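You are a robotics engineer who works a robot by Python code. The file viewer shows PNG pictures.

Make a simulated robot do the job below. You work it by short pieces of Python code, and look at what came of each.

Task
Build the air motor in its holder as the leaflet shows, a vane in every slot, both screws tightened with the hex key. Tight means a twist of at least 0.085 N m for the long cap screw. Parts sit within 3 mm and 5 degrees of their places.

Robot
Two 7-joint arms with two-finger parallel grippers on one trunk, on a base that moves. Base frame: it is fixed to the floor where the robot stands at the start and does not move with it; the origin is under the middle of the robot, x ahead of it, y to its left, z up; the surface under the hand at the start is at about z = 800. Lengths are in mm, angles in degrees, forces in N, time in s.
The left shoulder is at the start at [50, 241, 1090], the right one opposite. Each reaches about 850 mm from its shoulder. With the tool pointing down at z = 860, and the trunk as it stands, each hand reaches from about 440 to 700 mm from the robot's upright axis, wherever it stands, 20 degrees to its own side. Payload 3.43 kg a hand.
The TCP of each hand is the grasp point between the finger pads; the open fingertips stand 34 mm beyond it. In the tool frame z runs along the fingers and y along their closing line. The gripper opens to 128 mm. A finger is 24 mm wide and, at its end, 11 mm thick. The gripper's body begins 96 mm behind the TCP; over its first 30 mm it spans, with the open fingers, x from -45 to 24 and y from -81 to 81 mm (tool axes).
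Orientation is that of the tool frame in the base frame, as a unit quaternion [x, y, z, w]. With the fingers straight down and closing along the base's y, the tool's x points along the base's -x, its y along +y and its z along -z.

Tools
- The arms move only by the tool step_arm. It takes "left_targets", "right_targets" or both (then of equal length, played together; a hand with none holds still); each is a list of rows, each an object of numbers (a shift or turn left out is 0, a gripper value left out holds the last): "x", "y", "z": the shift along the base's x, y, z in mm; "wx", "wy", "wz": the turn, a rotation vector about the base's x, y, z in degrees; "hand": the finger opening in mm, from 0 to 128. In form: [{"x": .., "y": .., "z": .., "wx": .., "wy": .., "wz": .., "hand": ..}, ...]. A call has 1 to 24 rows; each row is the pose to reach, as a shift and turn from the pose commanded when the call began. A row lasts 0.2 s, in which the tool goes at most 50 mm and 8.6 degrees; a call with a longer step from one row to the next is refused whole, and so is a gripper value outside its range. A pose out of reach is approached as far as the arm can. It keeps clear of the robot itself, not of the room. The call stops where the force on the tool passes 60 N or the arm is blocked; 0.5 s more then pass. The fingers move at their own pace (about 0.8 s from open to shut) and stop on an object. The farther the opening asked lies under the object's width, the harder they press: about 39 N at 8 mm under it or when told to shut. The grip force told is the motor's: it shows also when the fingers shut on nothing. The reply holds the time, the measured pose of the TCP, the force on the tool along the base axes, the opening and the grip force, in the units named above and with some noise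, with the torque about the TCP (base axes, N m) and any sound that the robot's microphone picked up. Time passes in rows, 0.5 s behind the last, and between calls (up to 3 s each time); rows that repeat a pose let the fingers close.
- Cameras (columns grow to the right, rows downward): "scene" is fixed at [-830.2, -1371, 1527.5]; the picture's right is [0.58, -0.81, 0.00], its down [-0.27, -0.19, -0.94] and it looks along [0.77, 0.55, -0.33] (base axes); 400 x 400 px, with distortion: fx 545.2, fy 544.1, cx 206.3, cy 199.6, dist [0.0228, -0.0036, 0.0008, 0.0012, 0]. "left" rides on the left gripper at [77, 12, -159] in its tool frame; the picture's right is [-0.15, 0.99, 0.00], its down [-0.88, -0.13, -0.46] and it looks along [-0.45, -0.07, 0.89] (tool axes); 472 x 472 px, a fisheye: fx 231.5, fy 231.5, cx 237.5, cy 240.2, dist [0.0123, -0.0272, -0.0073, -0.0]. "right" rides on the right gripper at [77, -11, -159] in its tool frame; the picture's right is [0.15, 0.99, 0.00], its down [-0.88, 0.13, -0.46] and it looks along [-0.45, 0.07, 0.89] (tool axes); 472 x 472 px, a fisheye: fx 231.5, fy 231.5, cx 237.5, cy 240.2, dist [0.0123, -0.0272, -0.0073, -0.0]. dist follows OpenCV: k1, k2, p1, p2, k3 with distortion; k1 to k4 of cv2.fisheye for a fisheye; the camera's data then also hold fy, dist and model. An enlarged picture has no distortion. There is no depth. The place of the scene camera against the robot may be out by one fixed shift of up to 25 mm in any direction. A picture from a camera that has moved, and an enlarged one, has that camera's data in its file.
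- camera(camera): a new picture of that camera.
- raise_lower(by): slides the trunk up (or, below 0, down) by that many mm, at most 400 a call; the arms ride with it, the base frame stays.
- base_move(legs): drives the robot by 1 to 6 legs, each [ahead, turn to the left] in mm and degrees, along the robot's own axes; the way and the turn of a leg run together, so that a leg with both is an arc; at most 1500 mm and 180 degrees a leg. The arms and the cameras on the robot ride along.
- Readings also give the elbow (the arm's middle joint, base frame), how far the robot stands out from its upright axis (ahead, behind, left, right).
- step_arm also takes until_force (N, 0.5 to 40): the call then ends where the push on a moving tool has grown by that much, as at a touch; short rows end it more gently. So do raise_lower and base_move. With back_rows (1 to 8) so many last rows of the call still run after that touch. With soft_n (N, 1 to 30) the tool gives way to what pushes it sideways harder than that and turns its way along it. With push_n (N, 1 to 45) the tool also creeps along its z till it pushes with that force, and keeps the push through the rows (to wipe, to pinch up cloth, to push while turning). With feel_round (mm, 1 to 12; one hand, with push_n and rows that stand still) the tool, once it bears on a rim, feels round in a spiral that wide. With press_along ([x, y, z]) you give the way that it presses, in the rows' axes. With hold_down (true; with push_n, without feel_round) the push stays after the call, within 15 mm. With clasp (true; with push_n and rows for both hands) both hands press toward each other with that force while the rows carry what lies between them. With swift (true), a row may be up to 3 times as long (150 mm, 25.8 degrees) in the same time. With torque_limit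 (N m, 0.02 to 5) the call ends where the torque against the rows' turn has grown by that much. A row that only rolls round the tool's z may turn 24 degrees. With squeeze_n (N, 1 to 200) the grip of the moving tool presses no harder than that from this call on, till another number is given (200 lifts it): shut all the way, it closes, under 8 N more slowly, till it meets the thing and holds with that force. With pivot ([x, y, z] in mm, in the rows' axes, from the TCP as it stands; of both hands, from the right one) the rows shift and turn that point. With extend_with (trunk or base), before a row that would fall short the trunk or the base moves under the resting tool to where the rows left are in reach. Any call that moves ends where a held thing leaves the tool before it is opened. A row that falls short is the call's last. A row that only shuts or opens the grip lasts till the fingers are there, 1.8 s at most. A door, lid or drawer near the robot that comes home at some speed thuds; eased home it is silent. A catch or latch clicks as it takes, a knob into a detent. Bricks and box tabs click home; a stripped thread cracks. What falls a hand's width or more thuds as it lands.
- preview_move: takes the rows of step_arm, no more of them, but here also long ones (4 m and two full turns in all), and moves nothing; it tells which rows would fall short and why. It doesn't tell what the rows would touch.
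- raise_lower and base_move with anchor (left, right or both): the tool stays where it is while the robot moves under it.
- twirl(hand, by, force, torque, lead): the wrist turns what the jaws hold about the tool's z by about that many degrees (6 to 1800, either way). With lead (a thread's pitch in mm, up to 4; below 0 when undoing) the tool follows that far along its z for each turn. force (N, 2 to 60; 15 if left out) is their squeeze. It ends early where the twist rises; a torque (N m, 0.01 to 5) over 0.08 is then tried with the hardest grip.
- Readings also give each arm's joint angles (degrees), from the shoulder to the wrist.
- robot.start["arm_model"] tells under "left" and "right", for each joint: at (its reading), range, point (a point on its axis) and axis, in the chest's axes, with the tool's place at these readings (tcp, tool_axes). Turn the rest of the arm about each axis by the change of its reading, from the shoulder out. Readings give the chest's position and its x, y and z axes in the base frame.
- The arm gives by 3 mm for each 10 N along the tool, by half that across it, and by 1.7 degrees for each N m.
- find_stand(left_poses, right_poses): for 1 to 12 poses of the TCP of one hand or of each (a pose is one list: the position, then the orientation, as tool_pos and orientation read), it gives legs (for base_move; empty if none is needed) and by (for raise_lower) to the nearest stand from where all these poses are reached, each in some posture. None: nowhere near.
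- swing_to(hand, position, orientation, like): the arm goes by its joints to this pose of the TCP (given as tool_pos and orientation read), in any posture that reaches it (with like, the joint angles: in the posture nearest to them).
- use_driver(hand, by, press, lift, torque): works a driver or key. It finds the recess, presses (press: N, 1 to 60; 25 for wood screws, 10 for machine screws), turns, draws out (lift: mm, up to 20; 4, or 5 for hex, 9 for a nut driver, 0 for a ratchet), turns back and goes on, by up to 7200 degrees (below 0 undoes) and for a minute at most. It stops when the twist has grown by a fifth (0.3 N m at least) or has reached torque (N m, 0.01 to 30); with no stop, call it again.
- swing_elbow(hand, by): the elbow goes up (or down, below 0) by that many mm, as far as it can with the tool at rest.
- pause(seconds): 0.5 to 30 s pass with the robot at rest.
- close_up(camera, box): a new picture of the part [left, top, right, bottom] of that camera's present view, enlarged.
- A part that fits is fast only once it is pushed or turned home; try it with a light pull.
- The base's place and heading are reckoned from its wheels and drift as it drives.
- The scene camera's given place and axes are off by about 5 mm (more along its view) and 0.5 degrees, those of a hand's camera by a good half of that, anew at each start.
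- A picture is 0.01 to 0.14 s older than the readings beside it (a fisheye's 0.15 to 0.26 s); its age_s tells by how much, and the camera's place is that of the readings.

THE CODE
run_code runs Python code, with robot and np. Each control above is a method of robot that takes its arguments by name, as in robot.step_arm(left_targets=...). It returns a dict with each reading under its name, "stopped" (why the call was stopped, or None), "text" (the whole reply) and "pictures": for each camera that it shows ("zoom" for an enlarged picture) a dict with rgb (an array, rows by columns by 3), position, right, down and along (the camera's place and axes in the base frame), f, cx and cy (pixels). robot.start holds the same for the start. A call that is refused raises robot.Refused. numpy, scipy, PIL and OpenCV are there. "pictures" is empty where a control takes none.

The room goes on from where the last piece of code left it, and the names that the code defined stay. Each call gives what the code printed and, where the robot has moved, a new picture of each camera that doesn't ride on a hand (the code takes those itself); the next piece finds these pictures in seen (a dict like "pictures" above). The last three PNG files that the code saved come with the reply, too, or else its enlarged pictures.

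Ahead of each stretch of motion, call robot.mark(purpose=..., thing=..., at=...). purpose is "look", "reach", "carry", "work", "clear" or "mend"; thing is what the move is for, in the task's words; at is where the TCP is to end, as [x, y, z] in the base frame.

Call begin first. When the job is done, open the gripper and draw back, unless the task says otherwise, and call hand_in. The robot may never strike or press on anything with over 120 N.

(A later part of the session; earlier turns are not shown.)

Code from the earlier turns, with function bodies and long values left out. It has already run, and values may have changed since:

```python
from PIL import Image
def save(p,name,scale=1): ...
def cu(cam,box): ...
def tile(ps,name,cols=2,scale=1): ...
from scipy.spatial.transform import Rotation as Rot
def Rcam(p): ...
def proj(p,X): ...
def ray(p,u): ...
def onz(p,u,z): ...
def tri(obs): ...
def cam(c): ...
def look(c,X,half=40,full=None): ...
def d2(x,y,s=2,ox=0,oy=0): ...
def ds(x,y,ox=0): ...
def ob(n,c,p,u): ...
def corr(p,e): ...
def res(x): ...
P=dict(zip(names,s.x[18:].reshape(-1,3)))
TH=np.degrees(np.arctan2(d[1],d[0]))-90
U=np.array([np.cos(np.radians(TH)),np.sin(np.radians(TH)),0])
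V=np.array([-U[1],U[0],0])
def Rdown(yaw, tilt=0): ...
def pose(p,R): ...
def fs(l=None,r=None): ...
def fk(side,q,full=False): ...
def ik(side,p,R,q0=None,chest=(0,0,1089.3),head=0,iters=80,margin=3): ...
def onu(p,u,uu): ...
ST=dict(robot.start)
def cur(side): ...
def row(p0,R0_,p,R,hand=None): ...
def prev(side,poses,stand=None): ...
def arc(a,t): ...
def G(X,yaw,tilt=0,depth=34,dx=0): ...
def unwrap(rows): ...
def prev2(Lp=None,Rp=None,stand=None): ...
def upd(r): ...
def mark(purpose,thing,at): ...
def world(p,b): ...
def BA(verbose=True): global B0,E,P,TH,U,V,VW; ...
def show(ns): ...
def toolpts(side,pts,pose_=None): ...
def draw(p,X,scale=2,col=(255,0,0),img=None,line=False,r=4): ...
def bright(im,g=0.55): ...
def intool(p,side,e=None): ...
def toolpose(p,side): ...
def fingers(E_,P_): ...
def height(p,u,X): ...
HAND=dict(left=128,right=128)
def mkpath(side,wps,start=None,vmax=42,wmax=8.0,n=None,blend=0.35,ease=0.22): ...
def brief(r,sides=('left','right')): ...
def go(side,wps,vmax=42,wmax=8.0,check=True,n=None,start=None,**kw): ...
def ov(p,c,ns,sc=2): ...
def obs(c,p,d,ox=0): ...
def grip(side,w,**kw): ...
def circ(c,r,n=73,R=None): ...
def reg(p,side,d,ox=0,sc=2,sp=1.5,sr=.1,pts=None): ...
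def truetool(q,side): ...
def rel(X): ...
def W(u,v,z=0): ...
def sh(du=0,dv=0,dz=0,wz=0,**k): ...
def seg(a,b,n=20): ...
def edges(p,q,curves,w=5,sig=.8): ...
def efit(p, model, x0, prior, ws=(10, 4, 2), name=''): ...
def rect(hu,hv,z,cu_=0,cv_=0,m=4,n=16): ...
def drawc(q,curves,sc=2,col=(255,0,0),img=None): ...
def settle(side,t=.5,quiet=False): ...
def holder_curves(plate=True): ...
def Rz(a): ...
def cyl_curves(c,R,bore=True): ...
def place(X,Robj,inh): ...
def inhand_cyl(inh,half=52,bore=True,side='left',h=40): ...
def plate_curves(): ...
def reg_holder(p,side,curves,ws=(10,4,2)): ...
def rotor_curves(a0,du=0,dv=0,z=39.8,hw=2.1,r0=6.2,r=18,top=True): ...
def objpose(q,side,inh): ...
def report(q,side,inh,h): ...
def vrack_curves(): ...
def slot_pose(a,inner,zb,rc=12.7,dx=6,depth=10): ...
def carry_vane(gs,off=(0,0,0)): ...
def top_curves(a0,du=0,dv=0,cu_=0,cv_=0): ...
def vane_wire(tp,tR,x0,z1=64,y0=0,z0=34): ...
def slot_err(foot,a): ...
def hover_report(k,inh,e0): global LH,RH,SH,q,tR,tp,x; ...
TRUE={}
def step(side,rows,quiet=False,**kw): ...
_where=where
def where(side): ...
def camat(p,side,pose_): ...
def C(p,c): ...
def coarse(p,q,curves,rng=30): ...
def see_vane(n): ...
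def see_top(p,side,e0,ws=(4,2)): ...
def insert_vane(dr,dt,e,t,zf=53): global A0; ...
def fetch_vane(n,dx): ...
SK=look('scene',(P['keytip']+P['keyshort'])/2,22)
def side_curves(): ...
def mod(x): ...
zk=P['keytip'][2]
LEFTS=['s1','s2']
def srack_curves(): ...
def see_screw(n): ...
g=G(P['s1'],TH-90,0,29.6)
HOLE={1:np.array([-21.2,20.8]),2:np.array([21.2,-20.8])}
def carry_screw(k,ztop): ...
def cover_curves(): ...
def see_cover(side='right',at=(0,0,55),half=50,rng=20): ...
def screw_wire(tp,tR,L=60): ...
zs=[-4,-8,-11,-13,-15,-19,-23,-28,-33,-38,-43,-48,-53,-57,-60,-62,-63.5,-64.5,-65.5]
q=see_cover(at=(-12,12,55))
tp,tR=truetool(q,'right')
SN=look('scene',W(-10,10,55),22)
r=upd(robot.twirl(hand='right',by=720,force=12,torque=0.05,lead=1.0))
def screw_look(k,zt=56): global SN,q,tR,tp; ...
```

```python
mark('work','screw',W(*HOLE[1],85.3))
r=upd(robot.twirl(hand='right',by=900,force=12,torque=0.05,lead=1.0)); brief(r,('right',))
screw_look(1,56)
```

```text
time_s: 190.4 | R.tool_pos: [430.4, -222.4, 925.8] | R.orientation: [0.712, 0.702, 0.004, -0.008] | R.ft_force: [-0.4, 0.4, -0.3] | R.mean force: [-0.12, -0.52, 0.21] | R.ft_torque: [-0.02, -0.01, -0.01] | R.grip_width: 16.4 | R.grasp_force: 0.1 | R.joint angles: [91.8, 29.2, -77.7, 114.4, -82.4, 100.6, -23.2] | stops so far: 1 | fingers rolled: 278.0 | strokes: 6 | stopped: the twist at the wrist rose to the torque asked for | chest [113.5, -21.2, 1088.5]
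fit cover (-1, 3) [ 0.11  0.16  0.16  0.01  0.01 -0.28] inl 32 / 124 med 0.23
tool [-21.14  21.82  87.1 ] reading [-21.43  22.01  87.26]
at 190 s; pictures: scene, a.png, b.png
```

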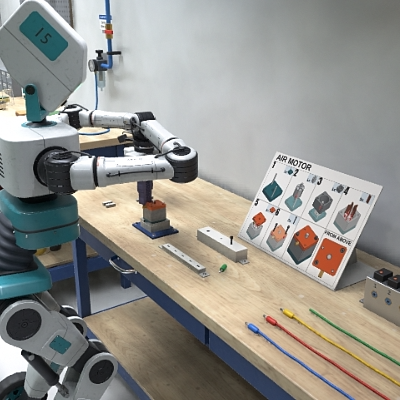

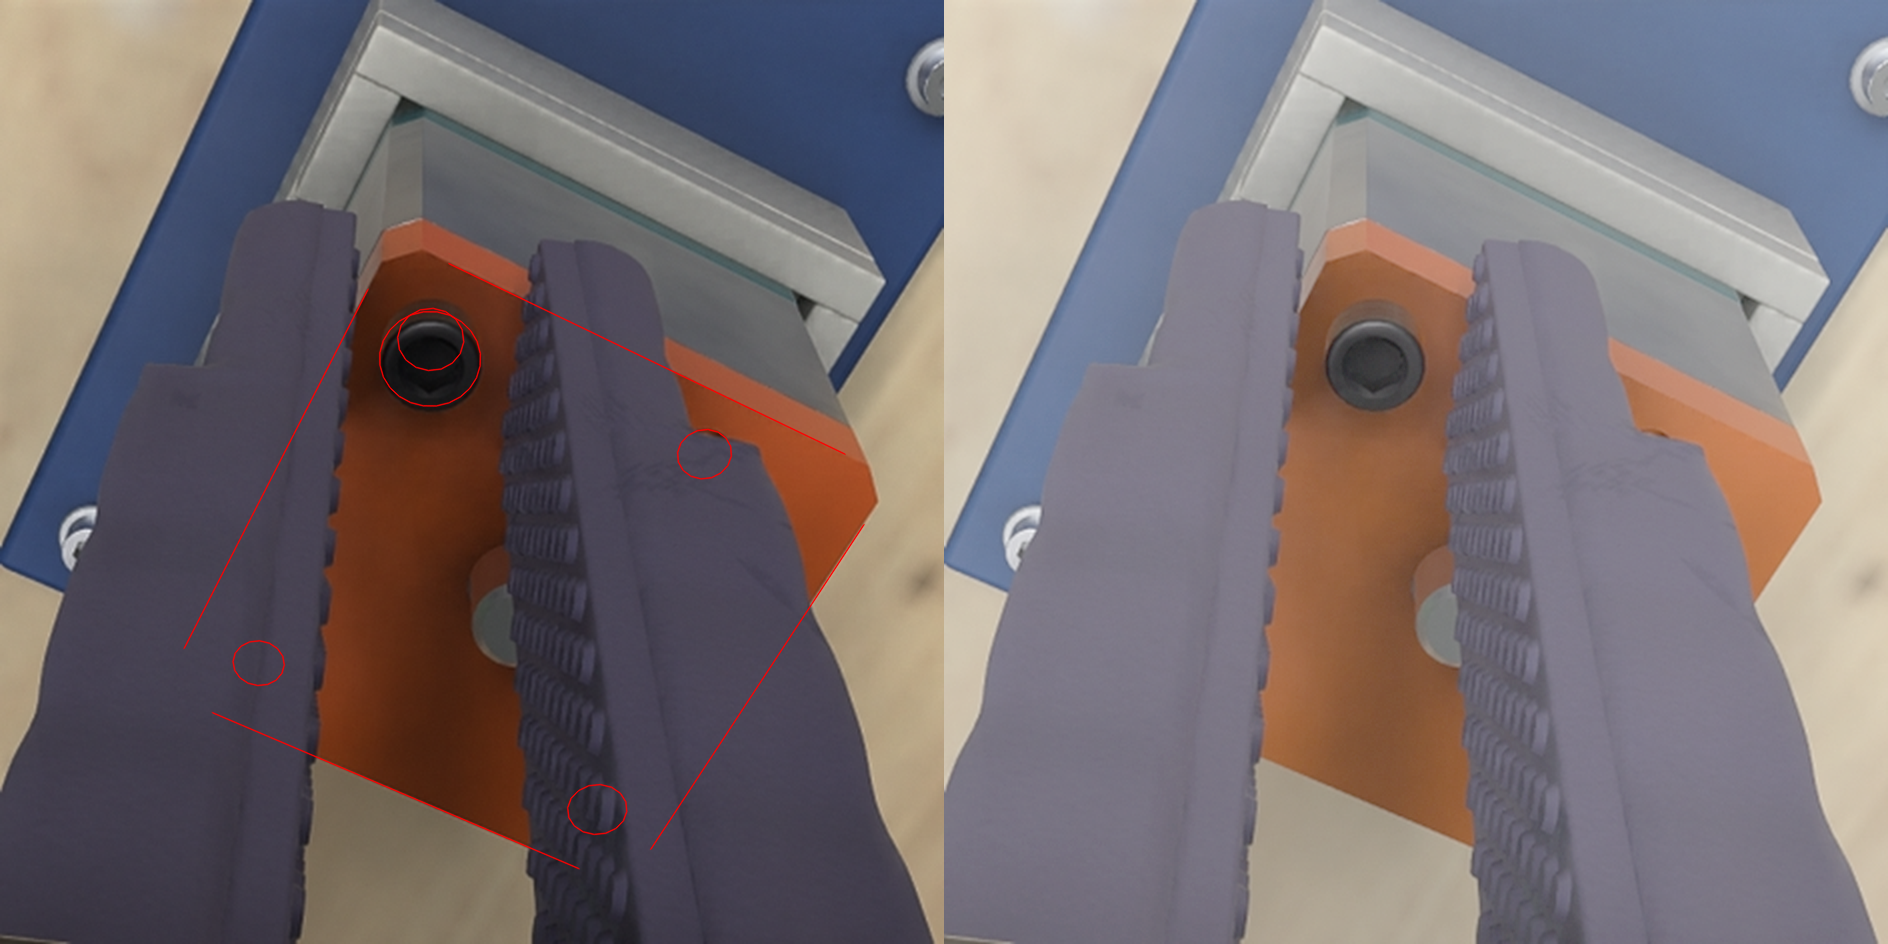

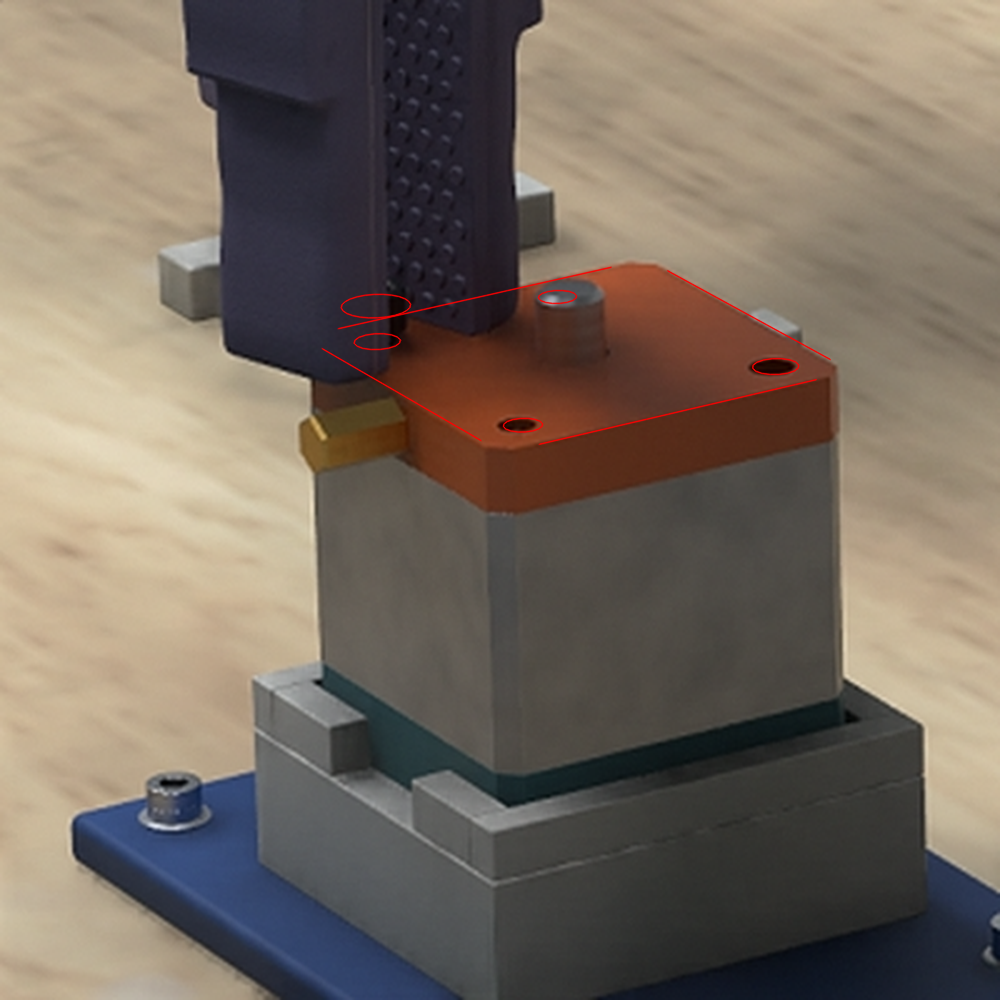

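```python
HAND['right']=16.4
TRUE['right']=(tp,_where('right')[1])
p0,Ra=where('right'); g=G(P['s2'],TH-90,0,29.4)
mark('reach','screw',g[0])
go('right',[(p0+[0,0,32],Ra),(g[0]+[0,0,55],g[1],20),g],vmax=34,quiet=True,squeeze_n=200); settle('right')
(tp,tR),im2=see_screw('s2'); e=g[0]-tp; print('err',e@U,e@V,e[2],np.degrees((_where('right')[1]*g[1].inv()).as_rotvec()))
SN=look('scene',W(0,0,55),17)
tile([im2,drawc(C(SN,'scene'),cover_curves()+[circ(W(*HOLE[1],56),4.6,25)],2.36)],'a.png')
```

```text
time_s: 194.4 | R.tool_pos: [429.7, -564.3, 887.2] | R.orientation: [0.815, 0.58, -0.002, 0.001] | R.ft_force: [1.2, -1.0, -0.5] | R.mean force: [0.11, -0.3, -0.13] | R.ft_torque: [0.02, -0.01, 0.01] | R.grip_width: 19.4 | R.grasp_force: 0.0 | R.joint angles: [88.4, 63.3, -81.3, 89.0, -91.0, 97.3, -65.6] | stops so far: 1 | chest [112.9, -21.9, 1086.4]
fit rack (-4, 6) [-0.05  0.04  0.48 -0.01  0.    0.03] inl 56 / 203 med 0.39
err -0.5599843510504307 -0.7432490367757104 0.8811909586245292 [-0.19  0.13  0.29]
at 194 s; pictures: scene, a.png
```

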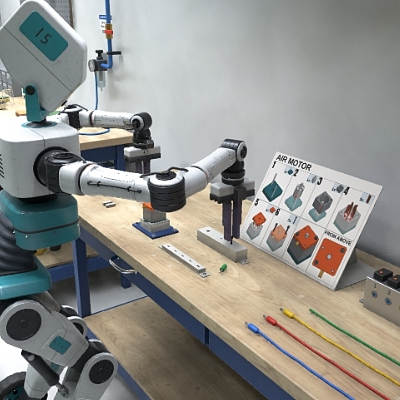

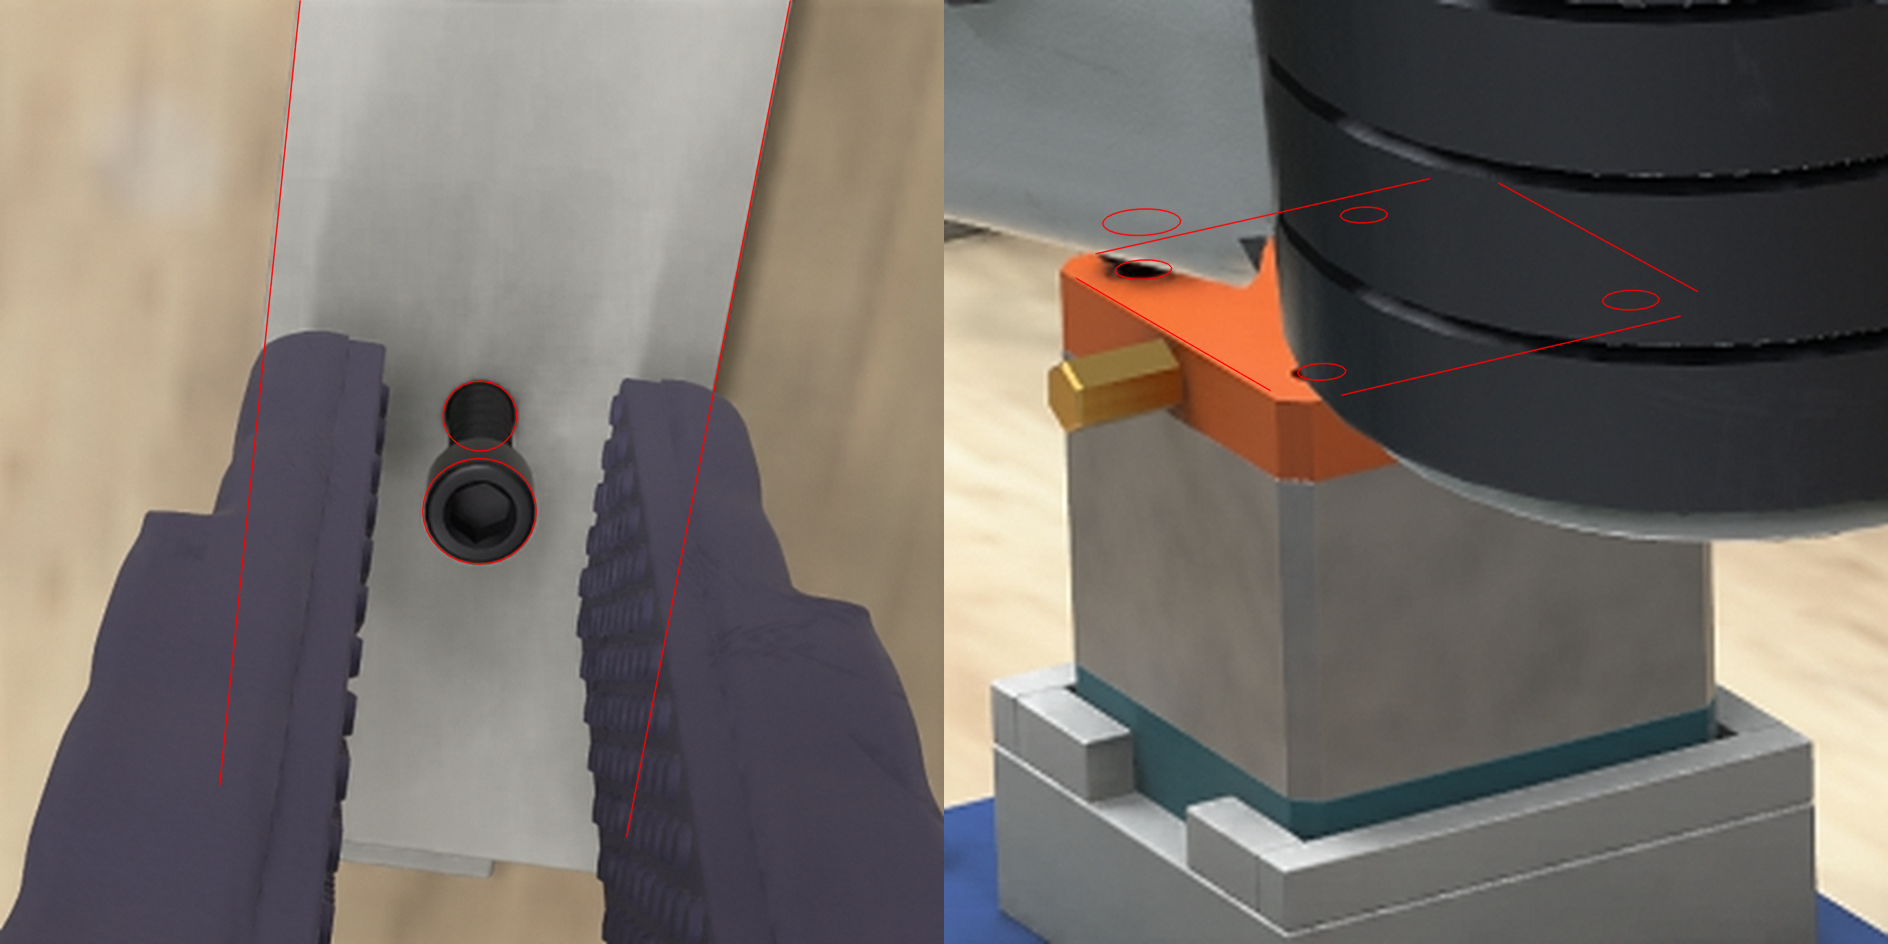

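```python
TRUE['right']=(tp,_where('right')[1])
step('right',[sh(-.5,-.6,.3),sh(-.5,-.6,.3,hand=0.)]); LEFTS.remove('s2')
assert 7<ST['right_grip_width']<10.5
carry_screw(2,116)
q=see_cover(at=(8,-8,60)); tp,tR=truetool(q,'right'); print(rel(tp),rel(tp+tR.apply([0,0,89])),rel(where('right')[0]))
SN=look('scene',W(0,0,75),25)
tile([drawc(q,cover_curves()+screw_wire(tp,tR)),bright(np.array(Image.fromarray(q['rgb']).resize((944,944),Image.LANCZOS)))],'a.png'); save(drawc(C(SN,'scene'),cover_curves()+screw_wire(tp,tR)+[circ(W(*HOLE[1],56),4.6,25)],2.5),'b.png')
```

```text
time_s: 195.3 | R.tool_pos: [429.2, -563.5, 887.6] | R.orientation: [0.815, 0.58, -0.002, 0.001] | R.ft_force: [-0.9, 0.9, 0.3] | R.ft_torque: [-0.04, 0.01, 0.0] | R.grip_width: 8.1 | R.grasp_force: 38.8 | R.joint angles: [88.4, 63.5, -81.3, 89.0, -91.0, 97.3, -65.6] | right joints allow a turn about the tool's z of: [230.0, -100.0] | stops so far: 1 | chest [112.9, -21.9, 1086.4]
time_s: 199.7 | R.tool_pos: [455.2, -278.8, 985.8] | R.orientation: [0.816, 0.578, 0.0, -0.001] | R.ft_force: [-0.1, 0.3, 0.0] | R.mean force: [-0.01, -0.11, -0.25] | R.ft_torque: [0.0, 0.02, 0.03] | R.grip_width: 8.1 | R.grasp_force: 38.9 | R.joint angles: [105.8, 34.3, -84.5, 105.3, -73.2, 100.1, -17.7] | stops so far: 1 | chest [112.8, -21.6, 1087.7]
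fit cover (-1, -4) [ 0.65 -0.21 -0.34  0.    0.02 -0.59] inl 104 / 124 med 0.1
[ 22.18 -21.22 145.96] [ 21.79 -21.26  56.96] [ 21.2 -20.8 145.3]
at 200 s; pictures: scene, a.png, b.png
```

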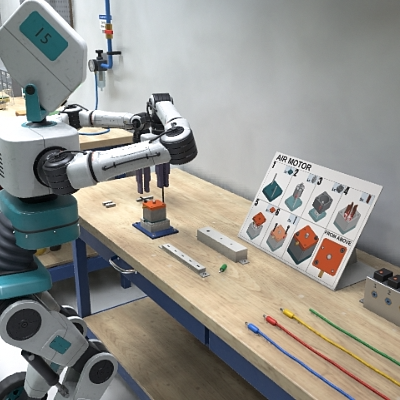

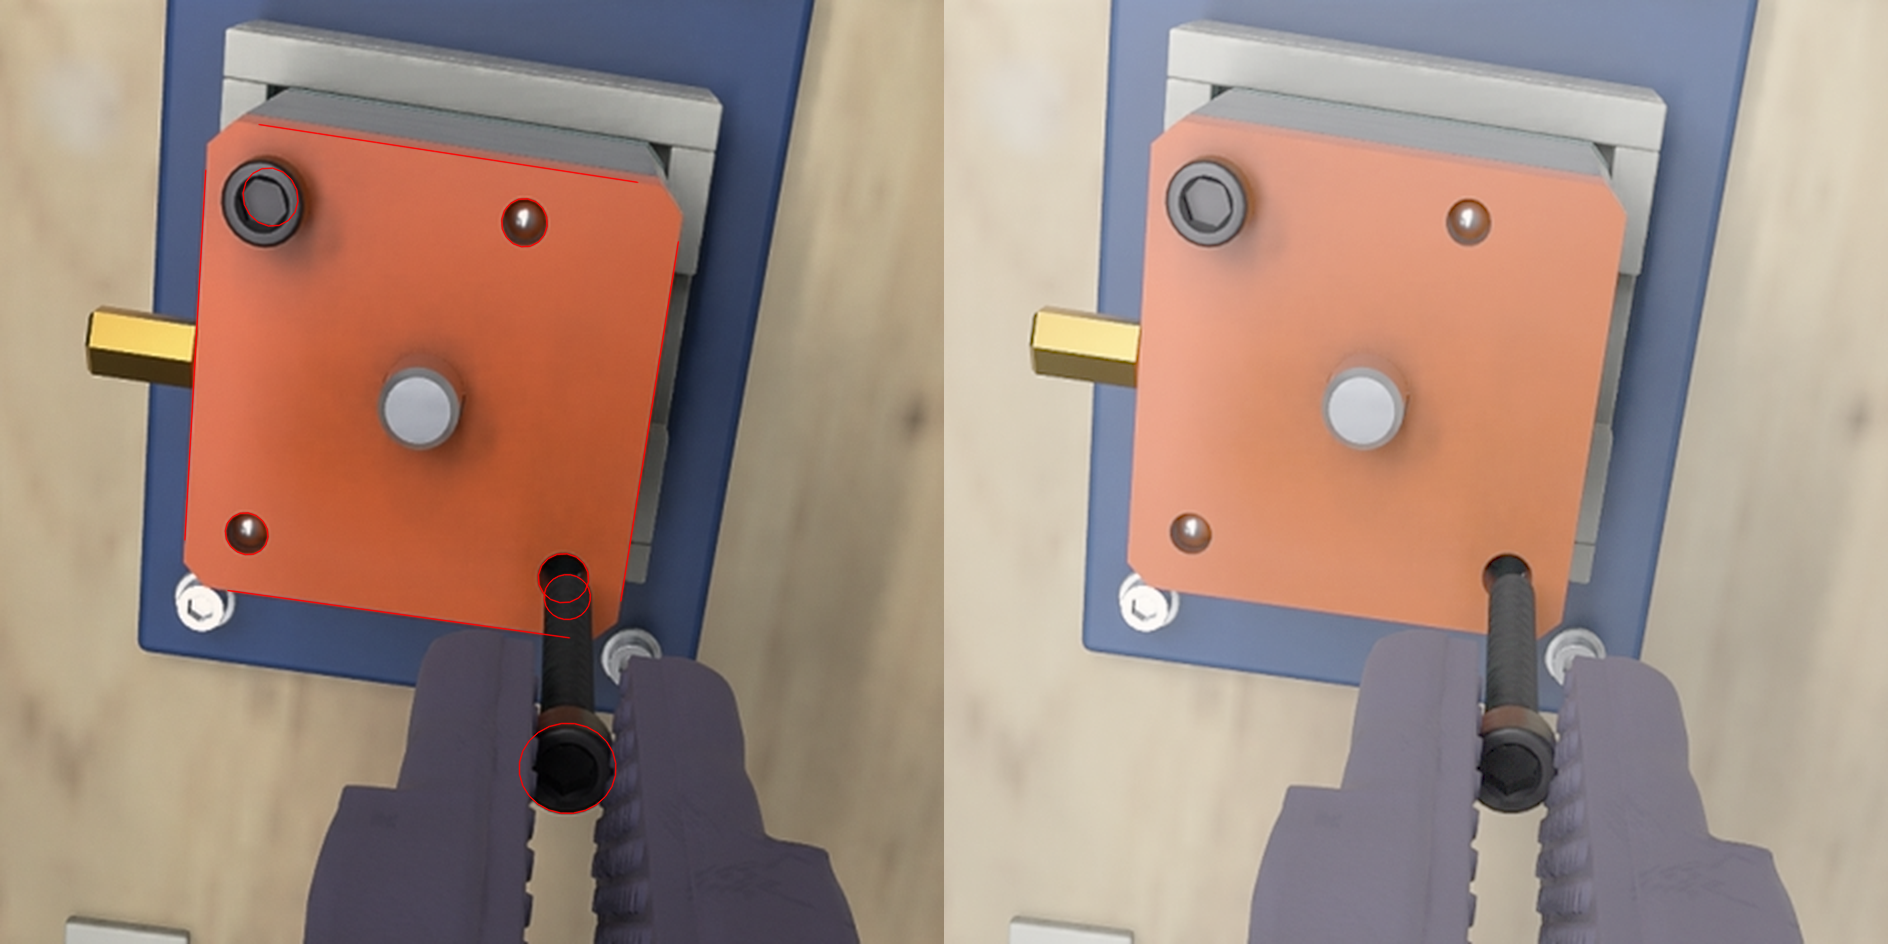

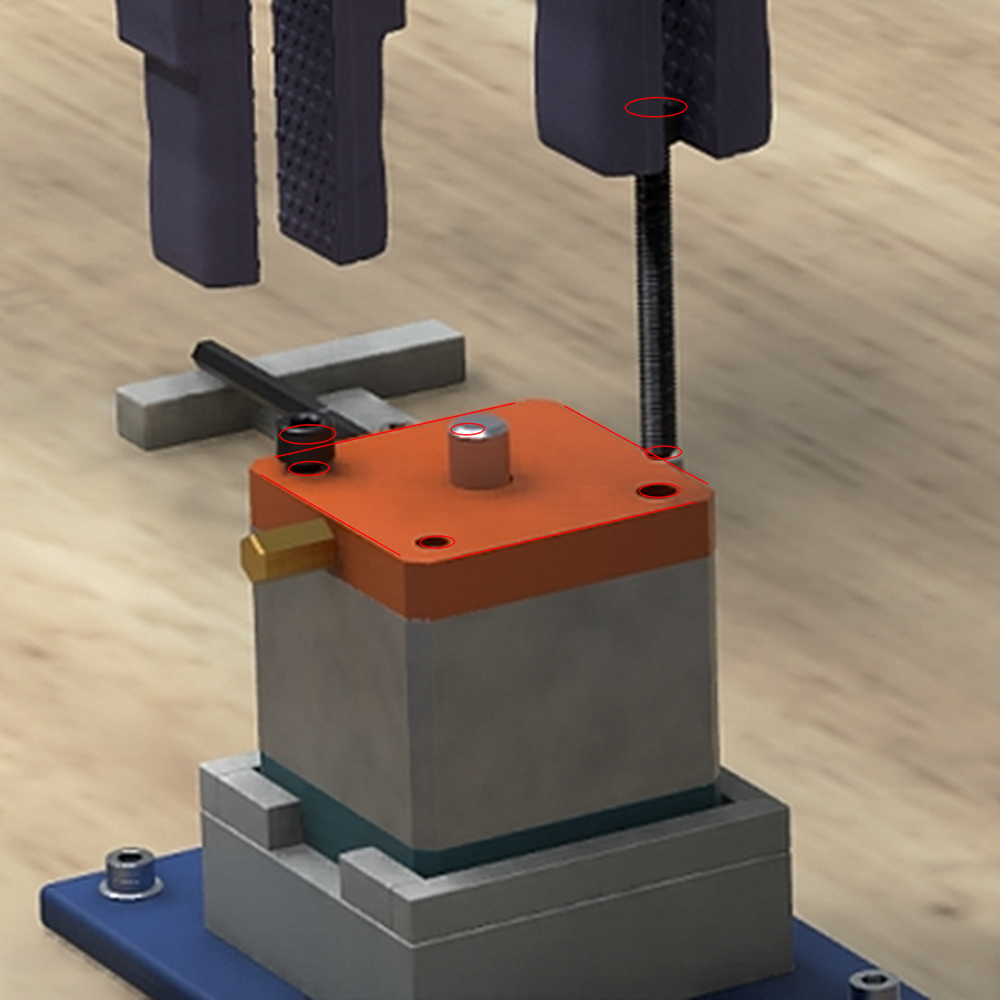

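```python
TRUE['right']=(tp,_where('right')[1])
mark('carry','screw',W(*HOLE[2],89))
zs=[-3,-5.5,-7.5,-9.5,-13,-17,-22,-27,-32,-37,-42,-47,-51,-54,-56,-57.5,-58.5,-59.5]
rows=[]
for z in zs:
    f=np.clip((-z-15)/30,0,1); rows.append(sh(-.55-.4*f,-.45+.8*f,z))
r=step('right',rows,until_force=3)
screw_look(2,60.5)
```

```text
time_s: 203.7 | R.tool_pos: [454.6, -278.4, 930.1] | R.orientation: [0.816, 0.578, 0.0, -0.001] | R.ft_force: [-0.4, 0.4, 0.4] | R.ft_torque: [-0.04, 0.04, 0.0] | R.grip_width: 8.1 | R.grasp_force: 39.1 | R.joint angles: [101.0, 35.6, -88.7, 109.1, -78.9, 94.2, -16.7] | right joints allow a turn about the tool's z of: [190.0, -150.0] | stops so far: 1 | stopped in row 18 (right hand): the force on the tool changed by as much as was asked; the commanded pose now lies on the row's line, as far along as the tool got | chest [112.8, -21.6, 1088.0]
fit cover (1, 2) [ 0.63 -0.54  0.82 -0.01  0.03 -0.96] inl 79 / 124 med 0.23
tool [ 21.57 -20.76  89.52] reading [ 20.67 -21.27  90.78]
at 204 s; pictures: scene, a.png, b.png
```

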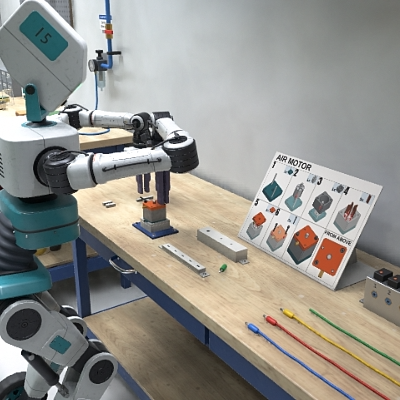

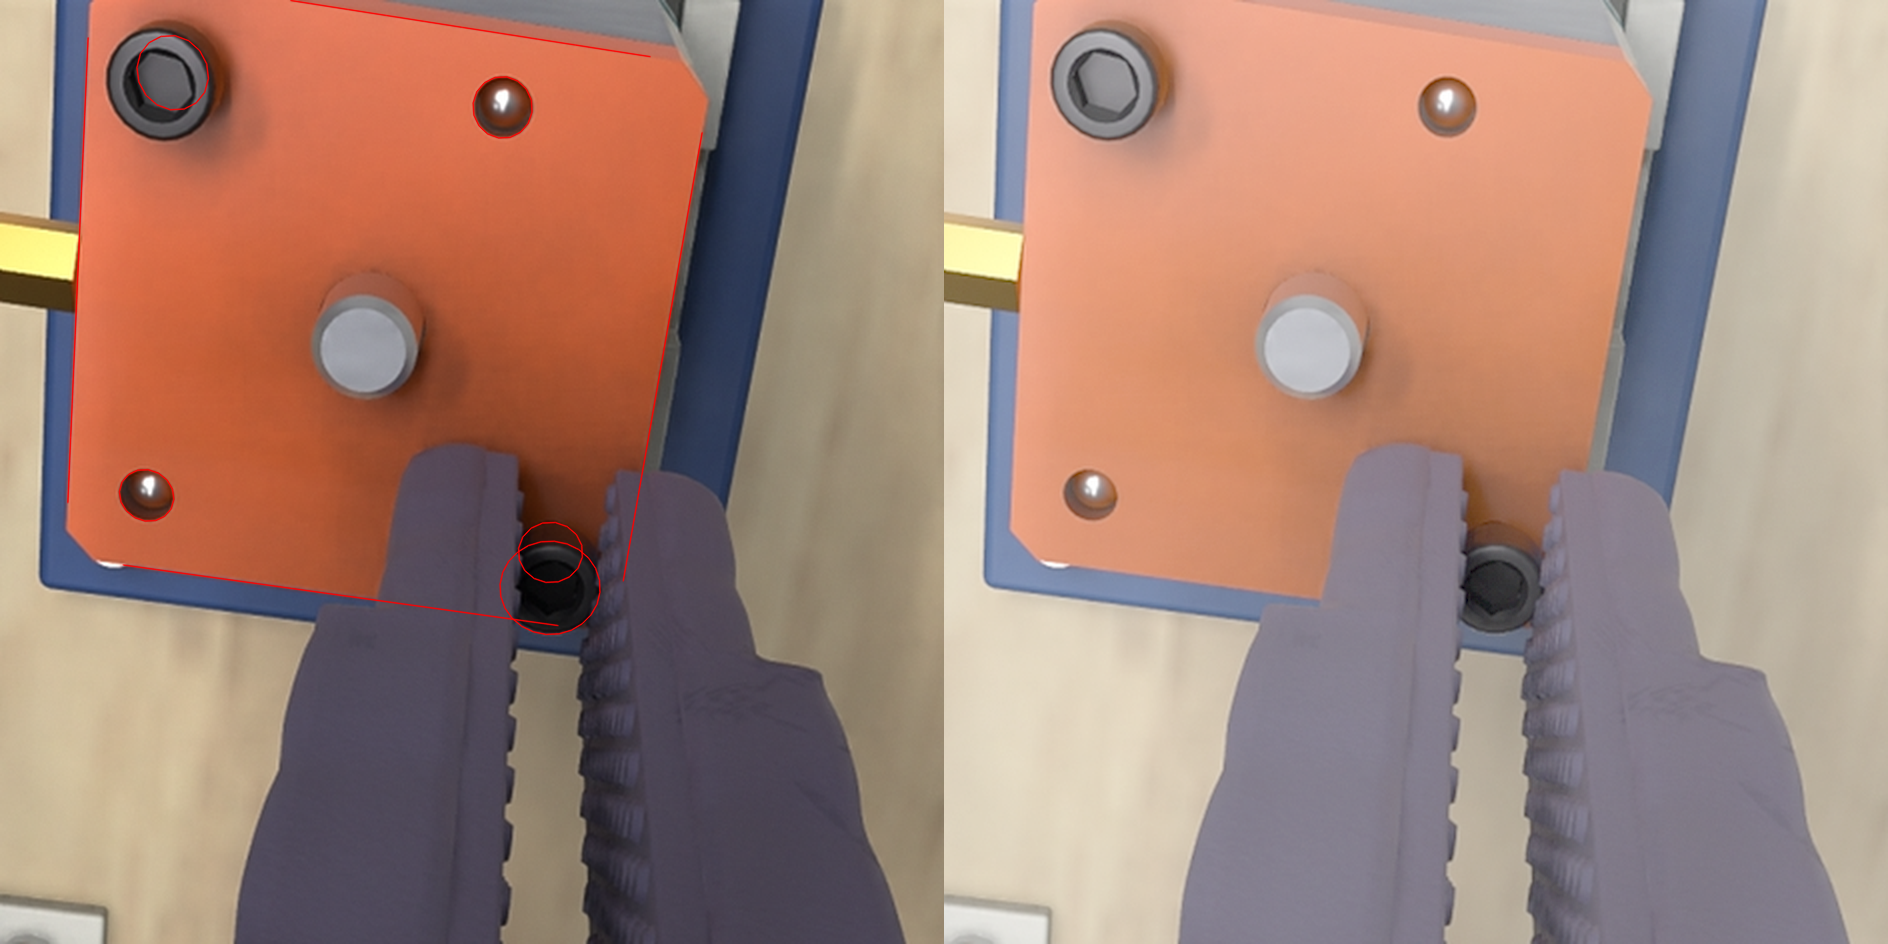

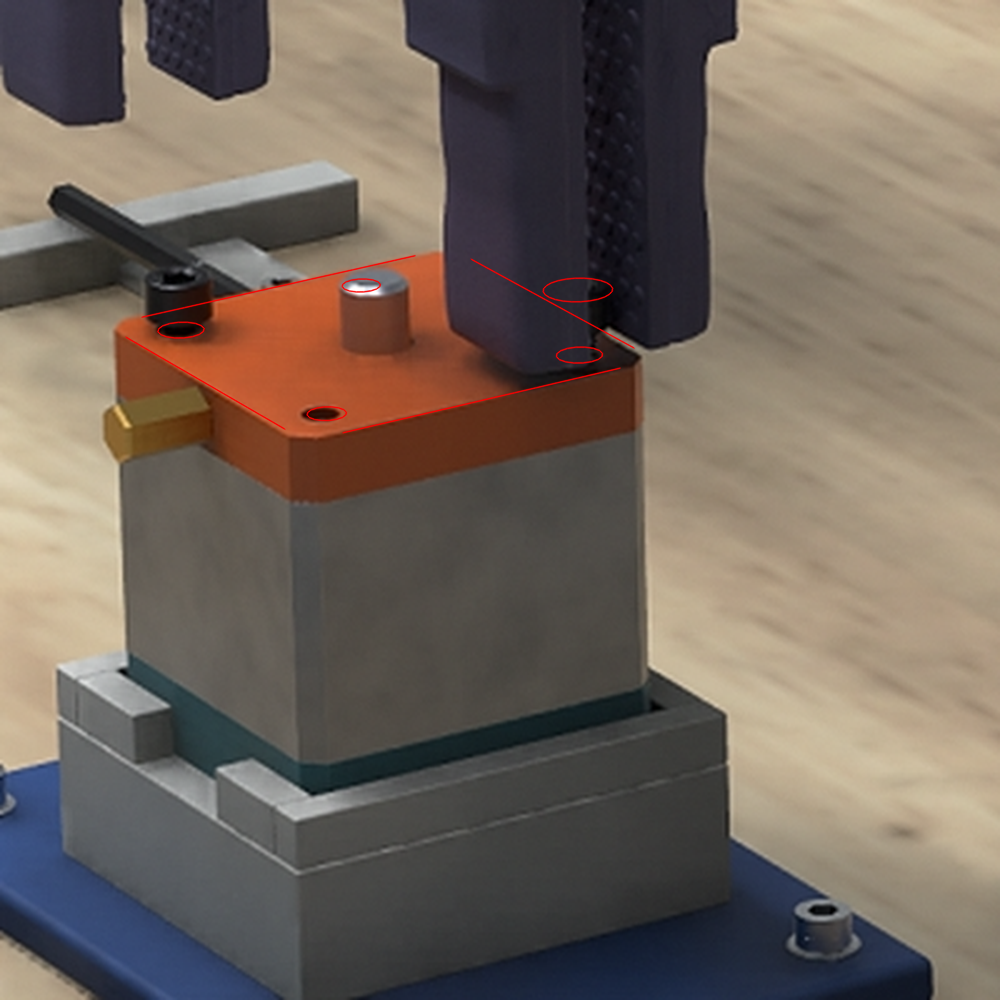

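```python
mark('work','screw',W(*HOLE[2],87.5))
TRUE.pop('right',None)
r=upd(robot.twirl(hand='right',by=720,force=12,torque=0.05,lead=1.0)); brief(r,('right',)); HAND['right']=16.4
CYAW=-0.5
def cover_curves(a=None):
    cc=cyl_curves(W(0,0,50),Rz(TH+(CYAW if a is None else a)),False); return cc[:2]+cc[5:]+[circ(W(0,0,59.7),4,17)]
def see_cover(side='right',at=(0,0,55),half=50,rng=20):
    global CYAW
    p=look(side,W(*at),half); q0=C(p,side); q0,b=coarse(p,q0,cover_curves(),rng)
    x=efit(p,lambda x:(corr(q0,x[:6]),cover_curves(CYAW+x[6])),np.zeros(7),np.array([1.5,1.5,1.5,.08,.08,.08,.7]),ws=(5,3,2),name='cover %s'%(b,)); CYAW+=x[6]
    for k,s in ((1,-1),(2,1)): HOLE[k]=Rz(CYAW).apply([21*s,-21*s,0])[:2]
    return corr(q0,x[:6])
screw_look(2,58.3)
```

```text
time_s: 233.8 | R.tool_pos: [454.7, -277.3, 928.5] | R.orientation: [0.819, 0.574, 0.001, -0.005] | R.ft_force: [-0.4, 0.1, -0.8] | R.mean force: [0.35, 0.14, -0.05] | R.ft_torque: [-0.01, -0.01, 0.02] | R.grip_width: 15.5 | R.grasp_force: 0.0 | R.joint angles: [87.5, 33.8, -72.8, 108.9, -86.3, 105.3, -15.0] | stops so far: 1 | fingers rolled: 720.0 | strokes: 6 | chest [112.7, -21.6, 1088.0]
fit cover (0, 0) [-0.07 -0.18  0.47  0.    0.01  0.01  0.07] inl 91 / 107 med 0.18
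tool [ 21.23 -20.43  88.71] reading [ 20.63 -20.34  89.29]
at 234 s; pictures: scene, a.png, b.png
```

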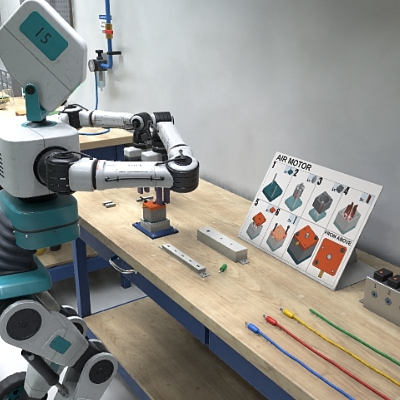

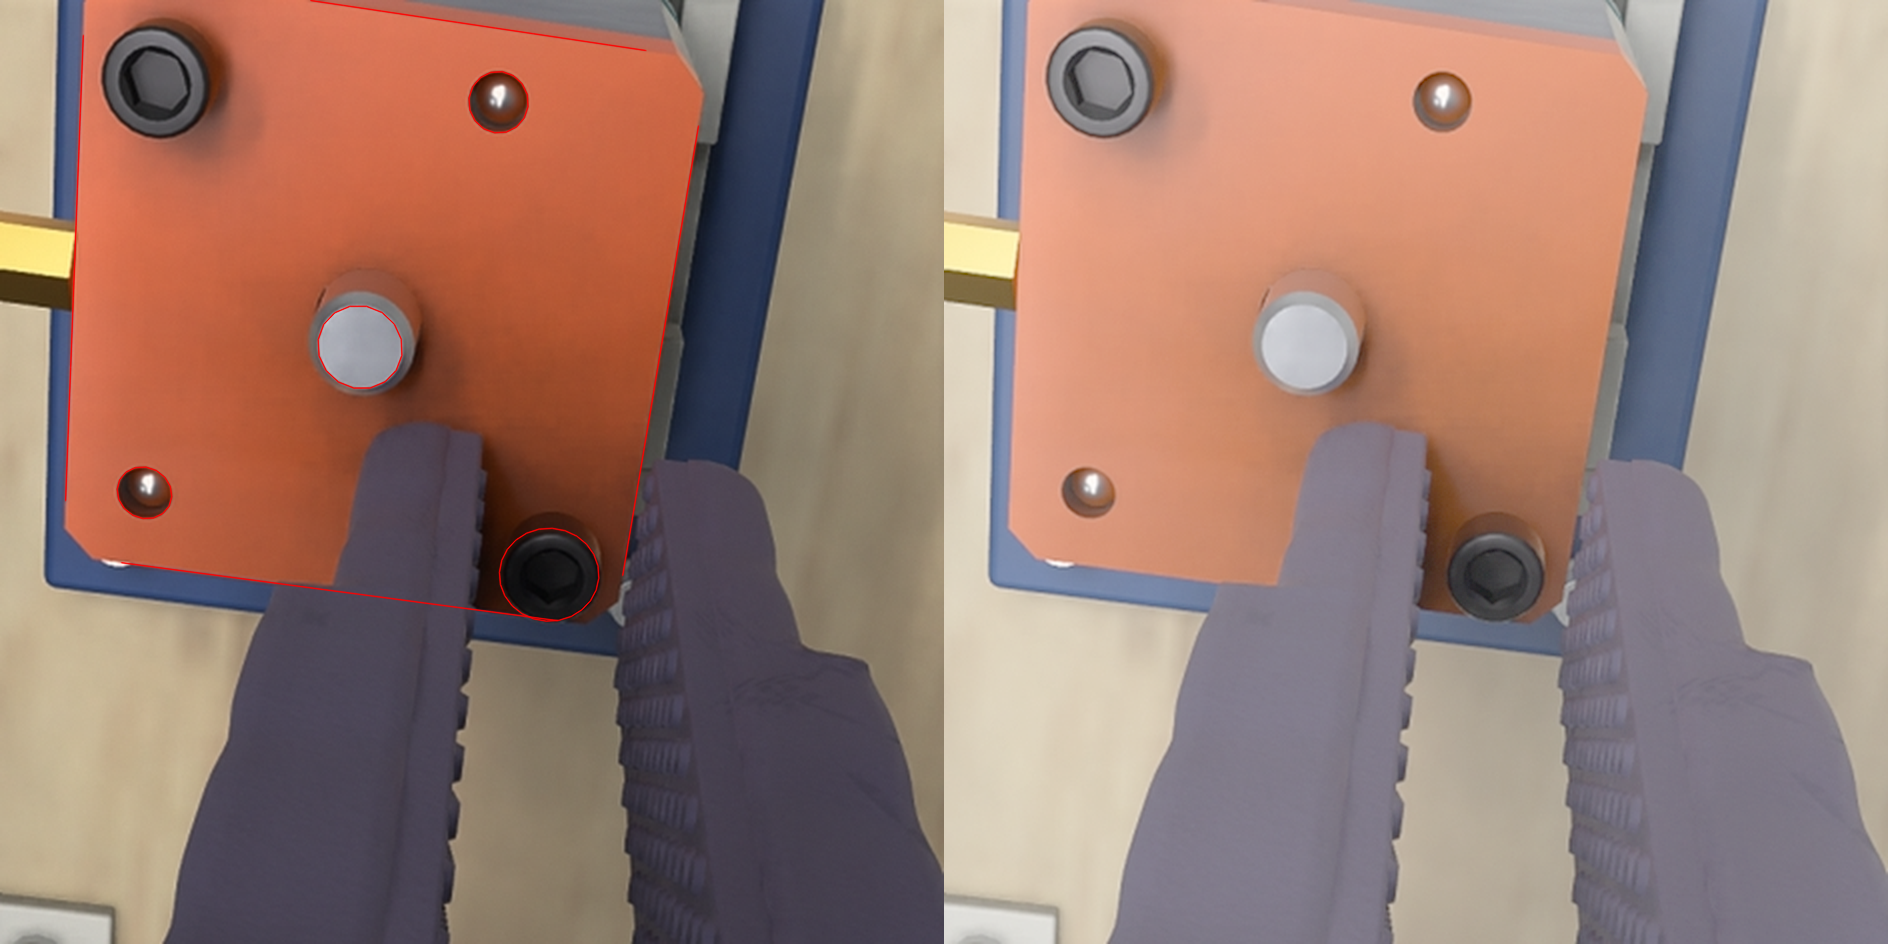

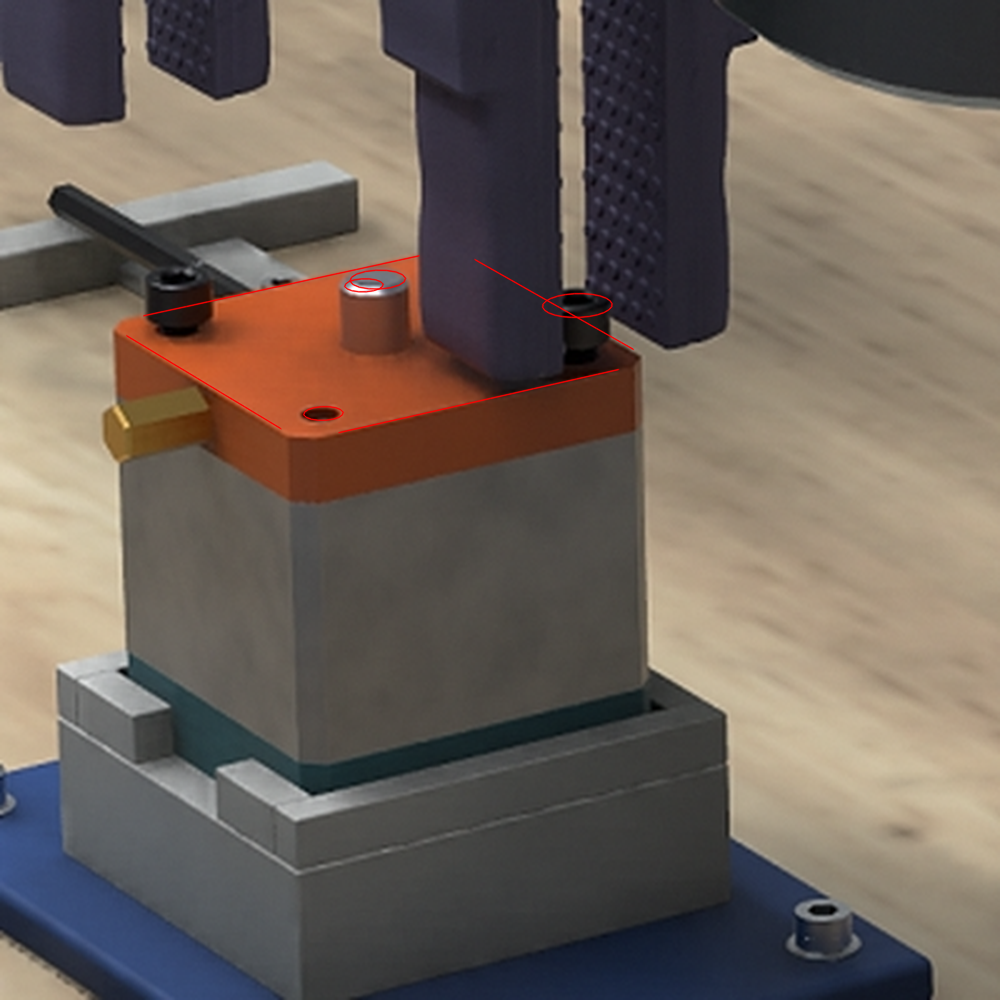

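```python
TRUE['right']=(tp,_where('right')[1])
ZK=zk-P['c'][2]
def rest_curves():
    z=ZK-2.5; cv_=[]
    for v0,v1 in ((183.9,195.6),(265.2,276.6)):
        cv_+=[seg(W(77,v,z),W(142,v,z),20) for v in (v0,v1)]+[seg(W(u,v0+1.5,z),W(u,v1-1.5,z),6) for u in (75,144.3)]
    return cv_
def key_curves(c,R,top=True):
    # key frame: origin where the two axes meet, x along short arm, y along long arm
    T=lambda X:R.apply(np.array(X,float))+c
    cv_=[T(seg([s*2.85,12,0],[s*2.85,90,0],30)) for s in (-1,1)]+[T(seg([11,s*2.85,0],[32,s*2.85,0],12)) for s in (-1,1)]
    return cv_+[T(seg([-1.3,92.1,0],[1.3,92.1,0],4)),T(seg([33.3,-1.3,0],[33.3,1.3,0],4))]
KC=W(94.5,185.7,ZK)
def see_key(at=232):
    p=look('left',W(103,at,ZK),62); q0=C(p,'left'); q0,b=coarse(p,q0,rest_curves()+key_curves(KC,Rz(TH)),16)
    def mod(x): return corr(q0,x[:6]),rest_curves()+key_curves(KC+x[6]*U+x[7]*V,Rz(TH+x[8]))
    x=efit(p,mod,np.zeros(9),np.array([1.5,1.5,1.5,.08,.08,.1,.7,.7,1]),ws=(5,3,2),name='key %s'%(b,)); q,cv_=mod(x)
    return q,(KC+x[6]*U+x[7]*V,Rz(TH+x[8])),drawc(q,cv_)
q,KP,im=see_key(); print(rel(truetool(q,'left')[0]),rel(_where('left')[0]))
Sk_=C(SK,'scene'); X=onz(Sk_,ds(1250,338,944),798); print('crossbar',rel(X),height(Sk_,ds(1250,316,944),X))
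gk=G(KP[0]+KP[1].apply([0,65,0]),TH+90,0,29.2)
RHO=Rot.from_rotvec(-U*np.pi/2)*Rdown(TH+90); HP=W(70,120,65); gh=(HP-RHO.apply([0,0,29.2]),RHO)
gr=G(HP+[0,0,68-41],TH,0,34.8); gr1=(gr[0]+[0,0,58],gr[1])
print(prev2([gk,(gk[0]+[0,0,40],gk[1]),gh,gh,(gh[0]+50*V,RHO)],[where('right'),(tp+[0,0,40],tR),gr1,gr,gr]))
save(im,'a.png')
```

```text
fit key (-2, -2) [-0.84 -0.76  3.2   0.02 -0.03  0.01  0.6   0.66 -0.13] inl 116 / 196 med 0.17
[ 96.21 252.62  30.98] [ 95.63 251.56  34.31]
crossbar [ 98.68 263.53 -41.05] 802.1514777325641
every row is in reach
at 234 s; pictures: scene, a.png
```

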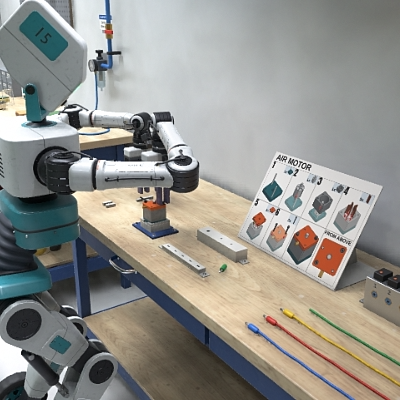

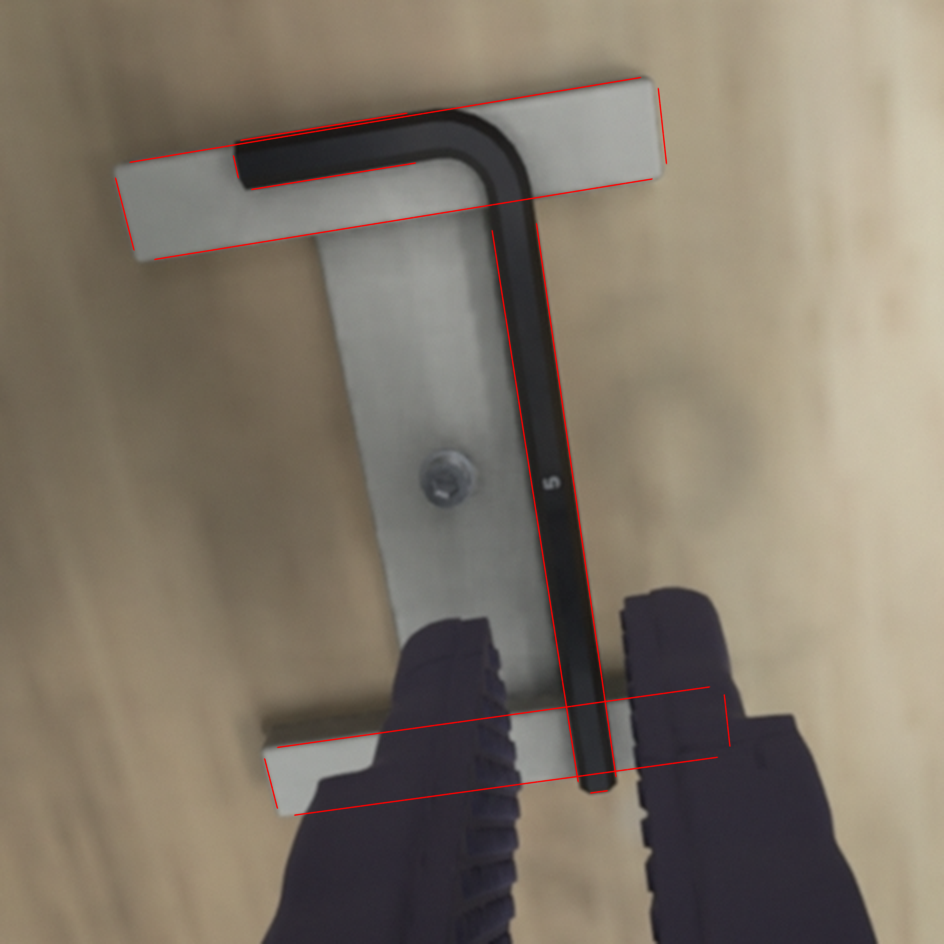

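```python
def finger_wire(tp,tR,w,z=34.8): return [tp+tR.apply([[12,s*w/2,z],[-12,s*w/2,z],[-12,s*(w/2+11),z],[12,s*(w/2+11),z],[12,s*w/2,z]]) for s in (-1,1)]
SO=look('scene',W(95,250,-15),17); tl,Rl=truetool(q,'left')
im=drawc(C(SO,'scene'),finger_wire(tl,Rl,16)+rest_curves()); im=drawc(C(SO,'scene'),finger_wire(*_where('left'),16),img=im,col=(0,255,0))
save(im,'a.png',1.3)
```

```text
at 234 s; pictures: a.png
```

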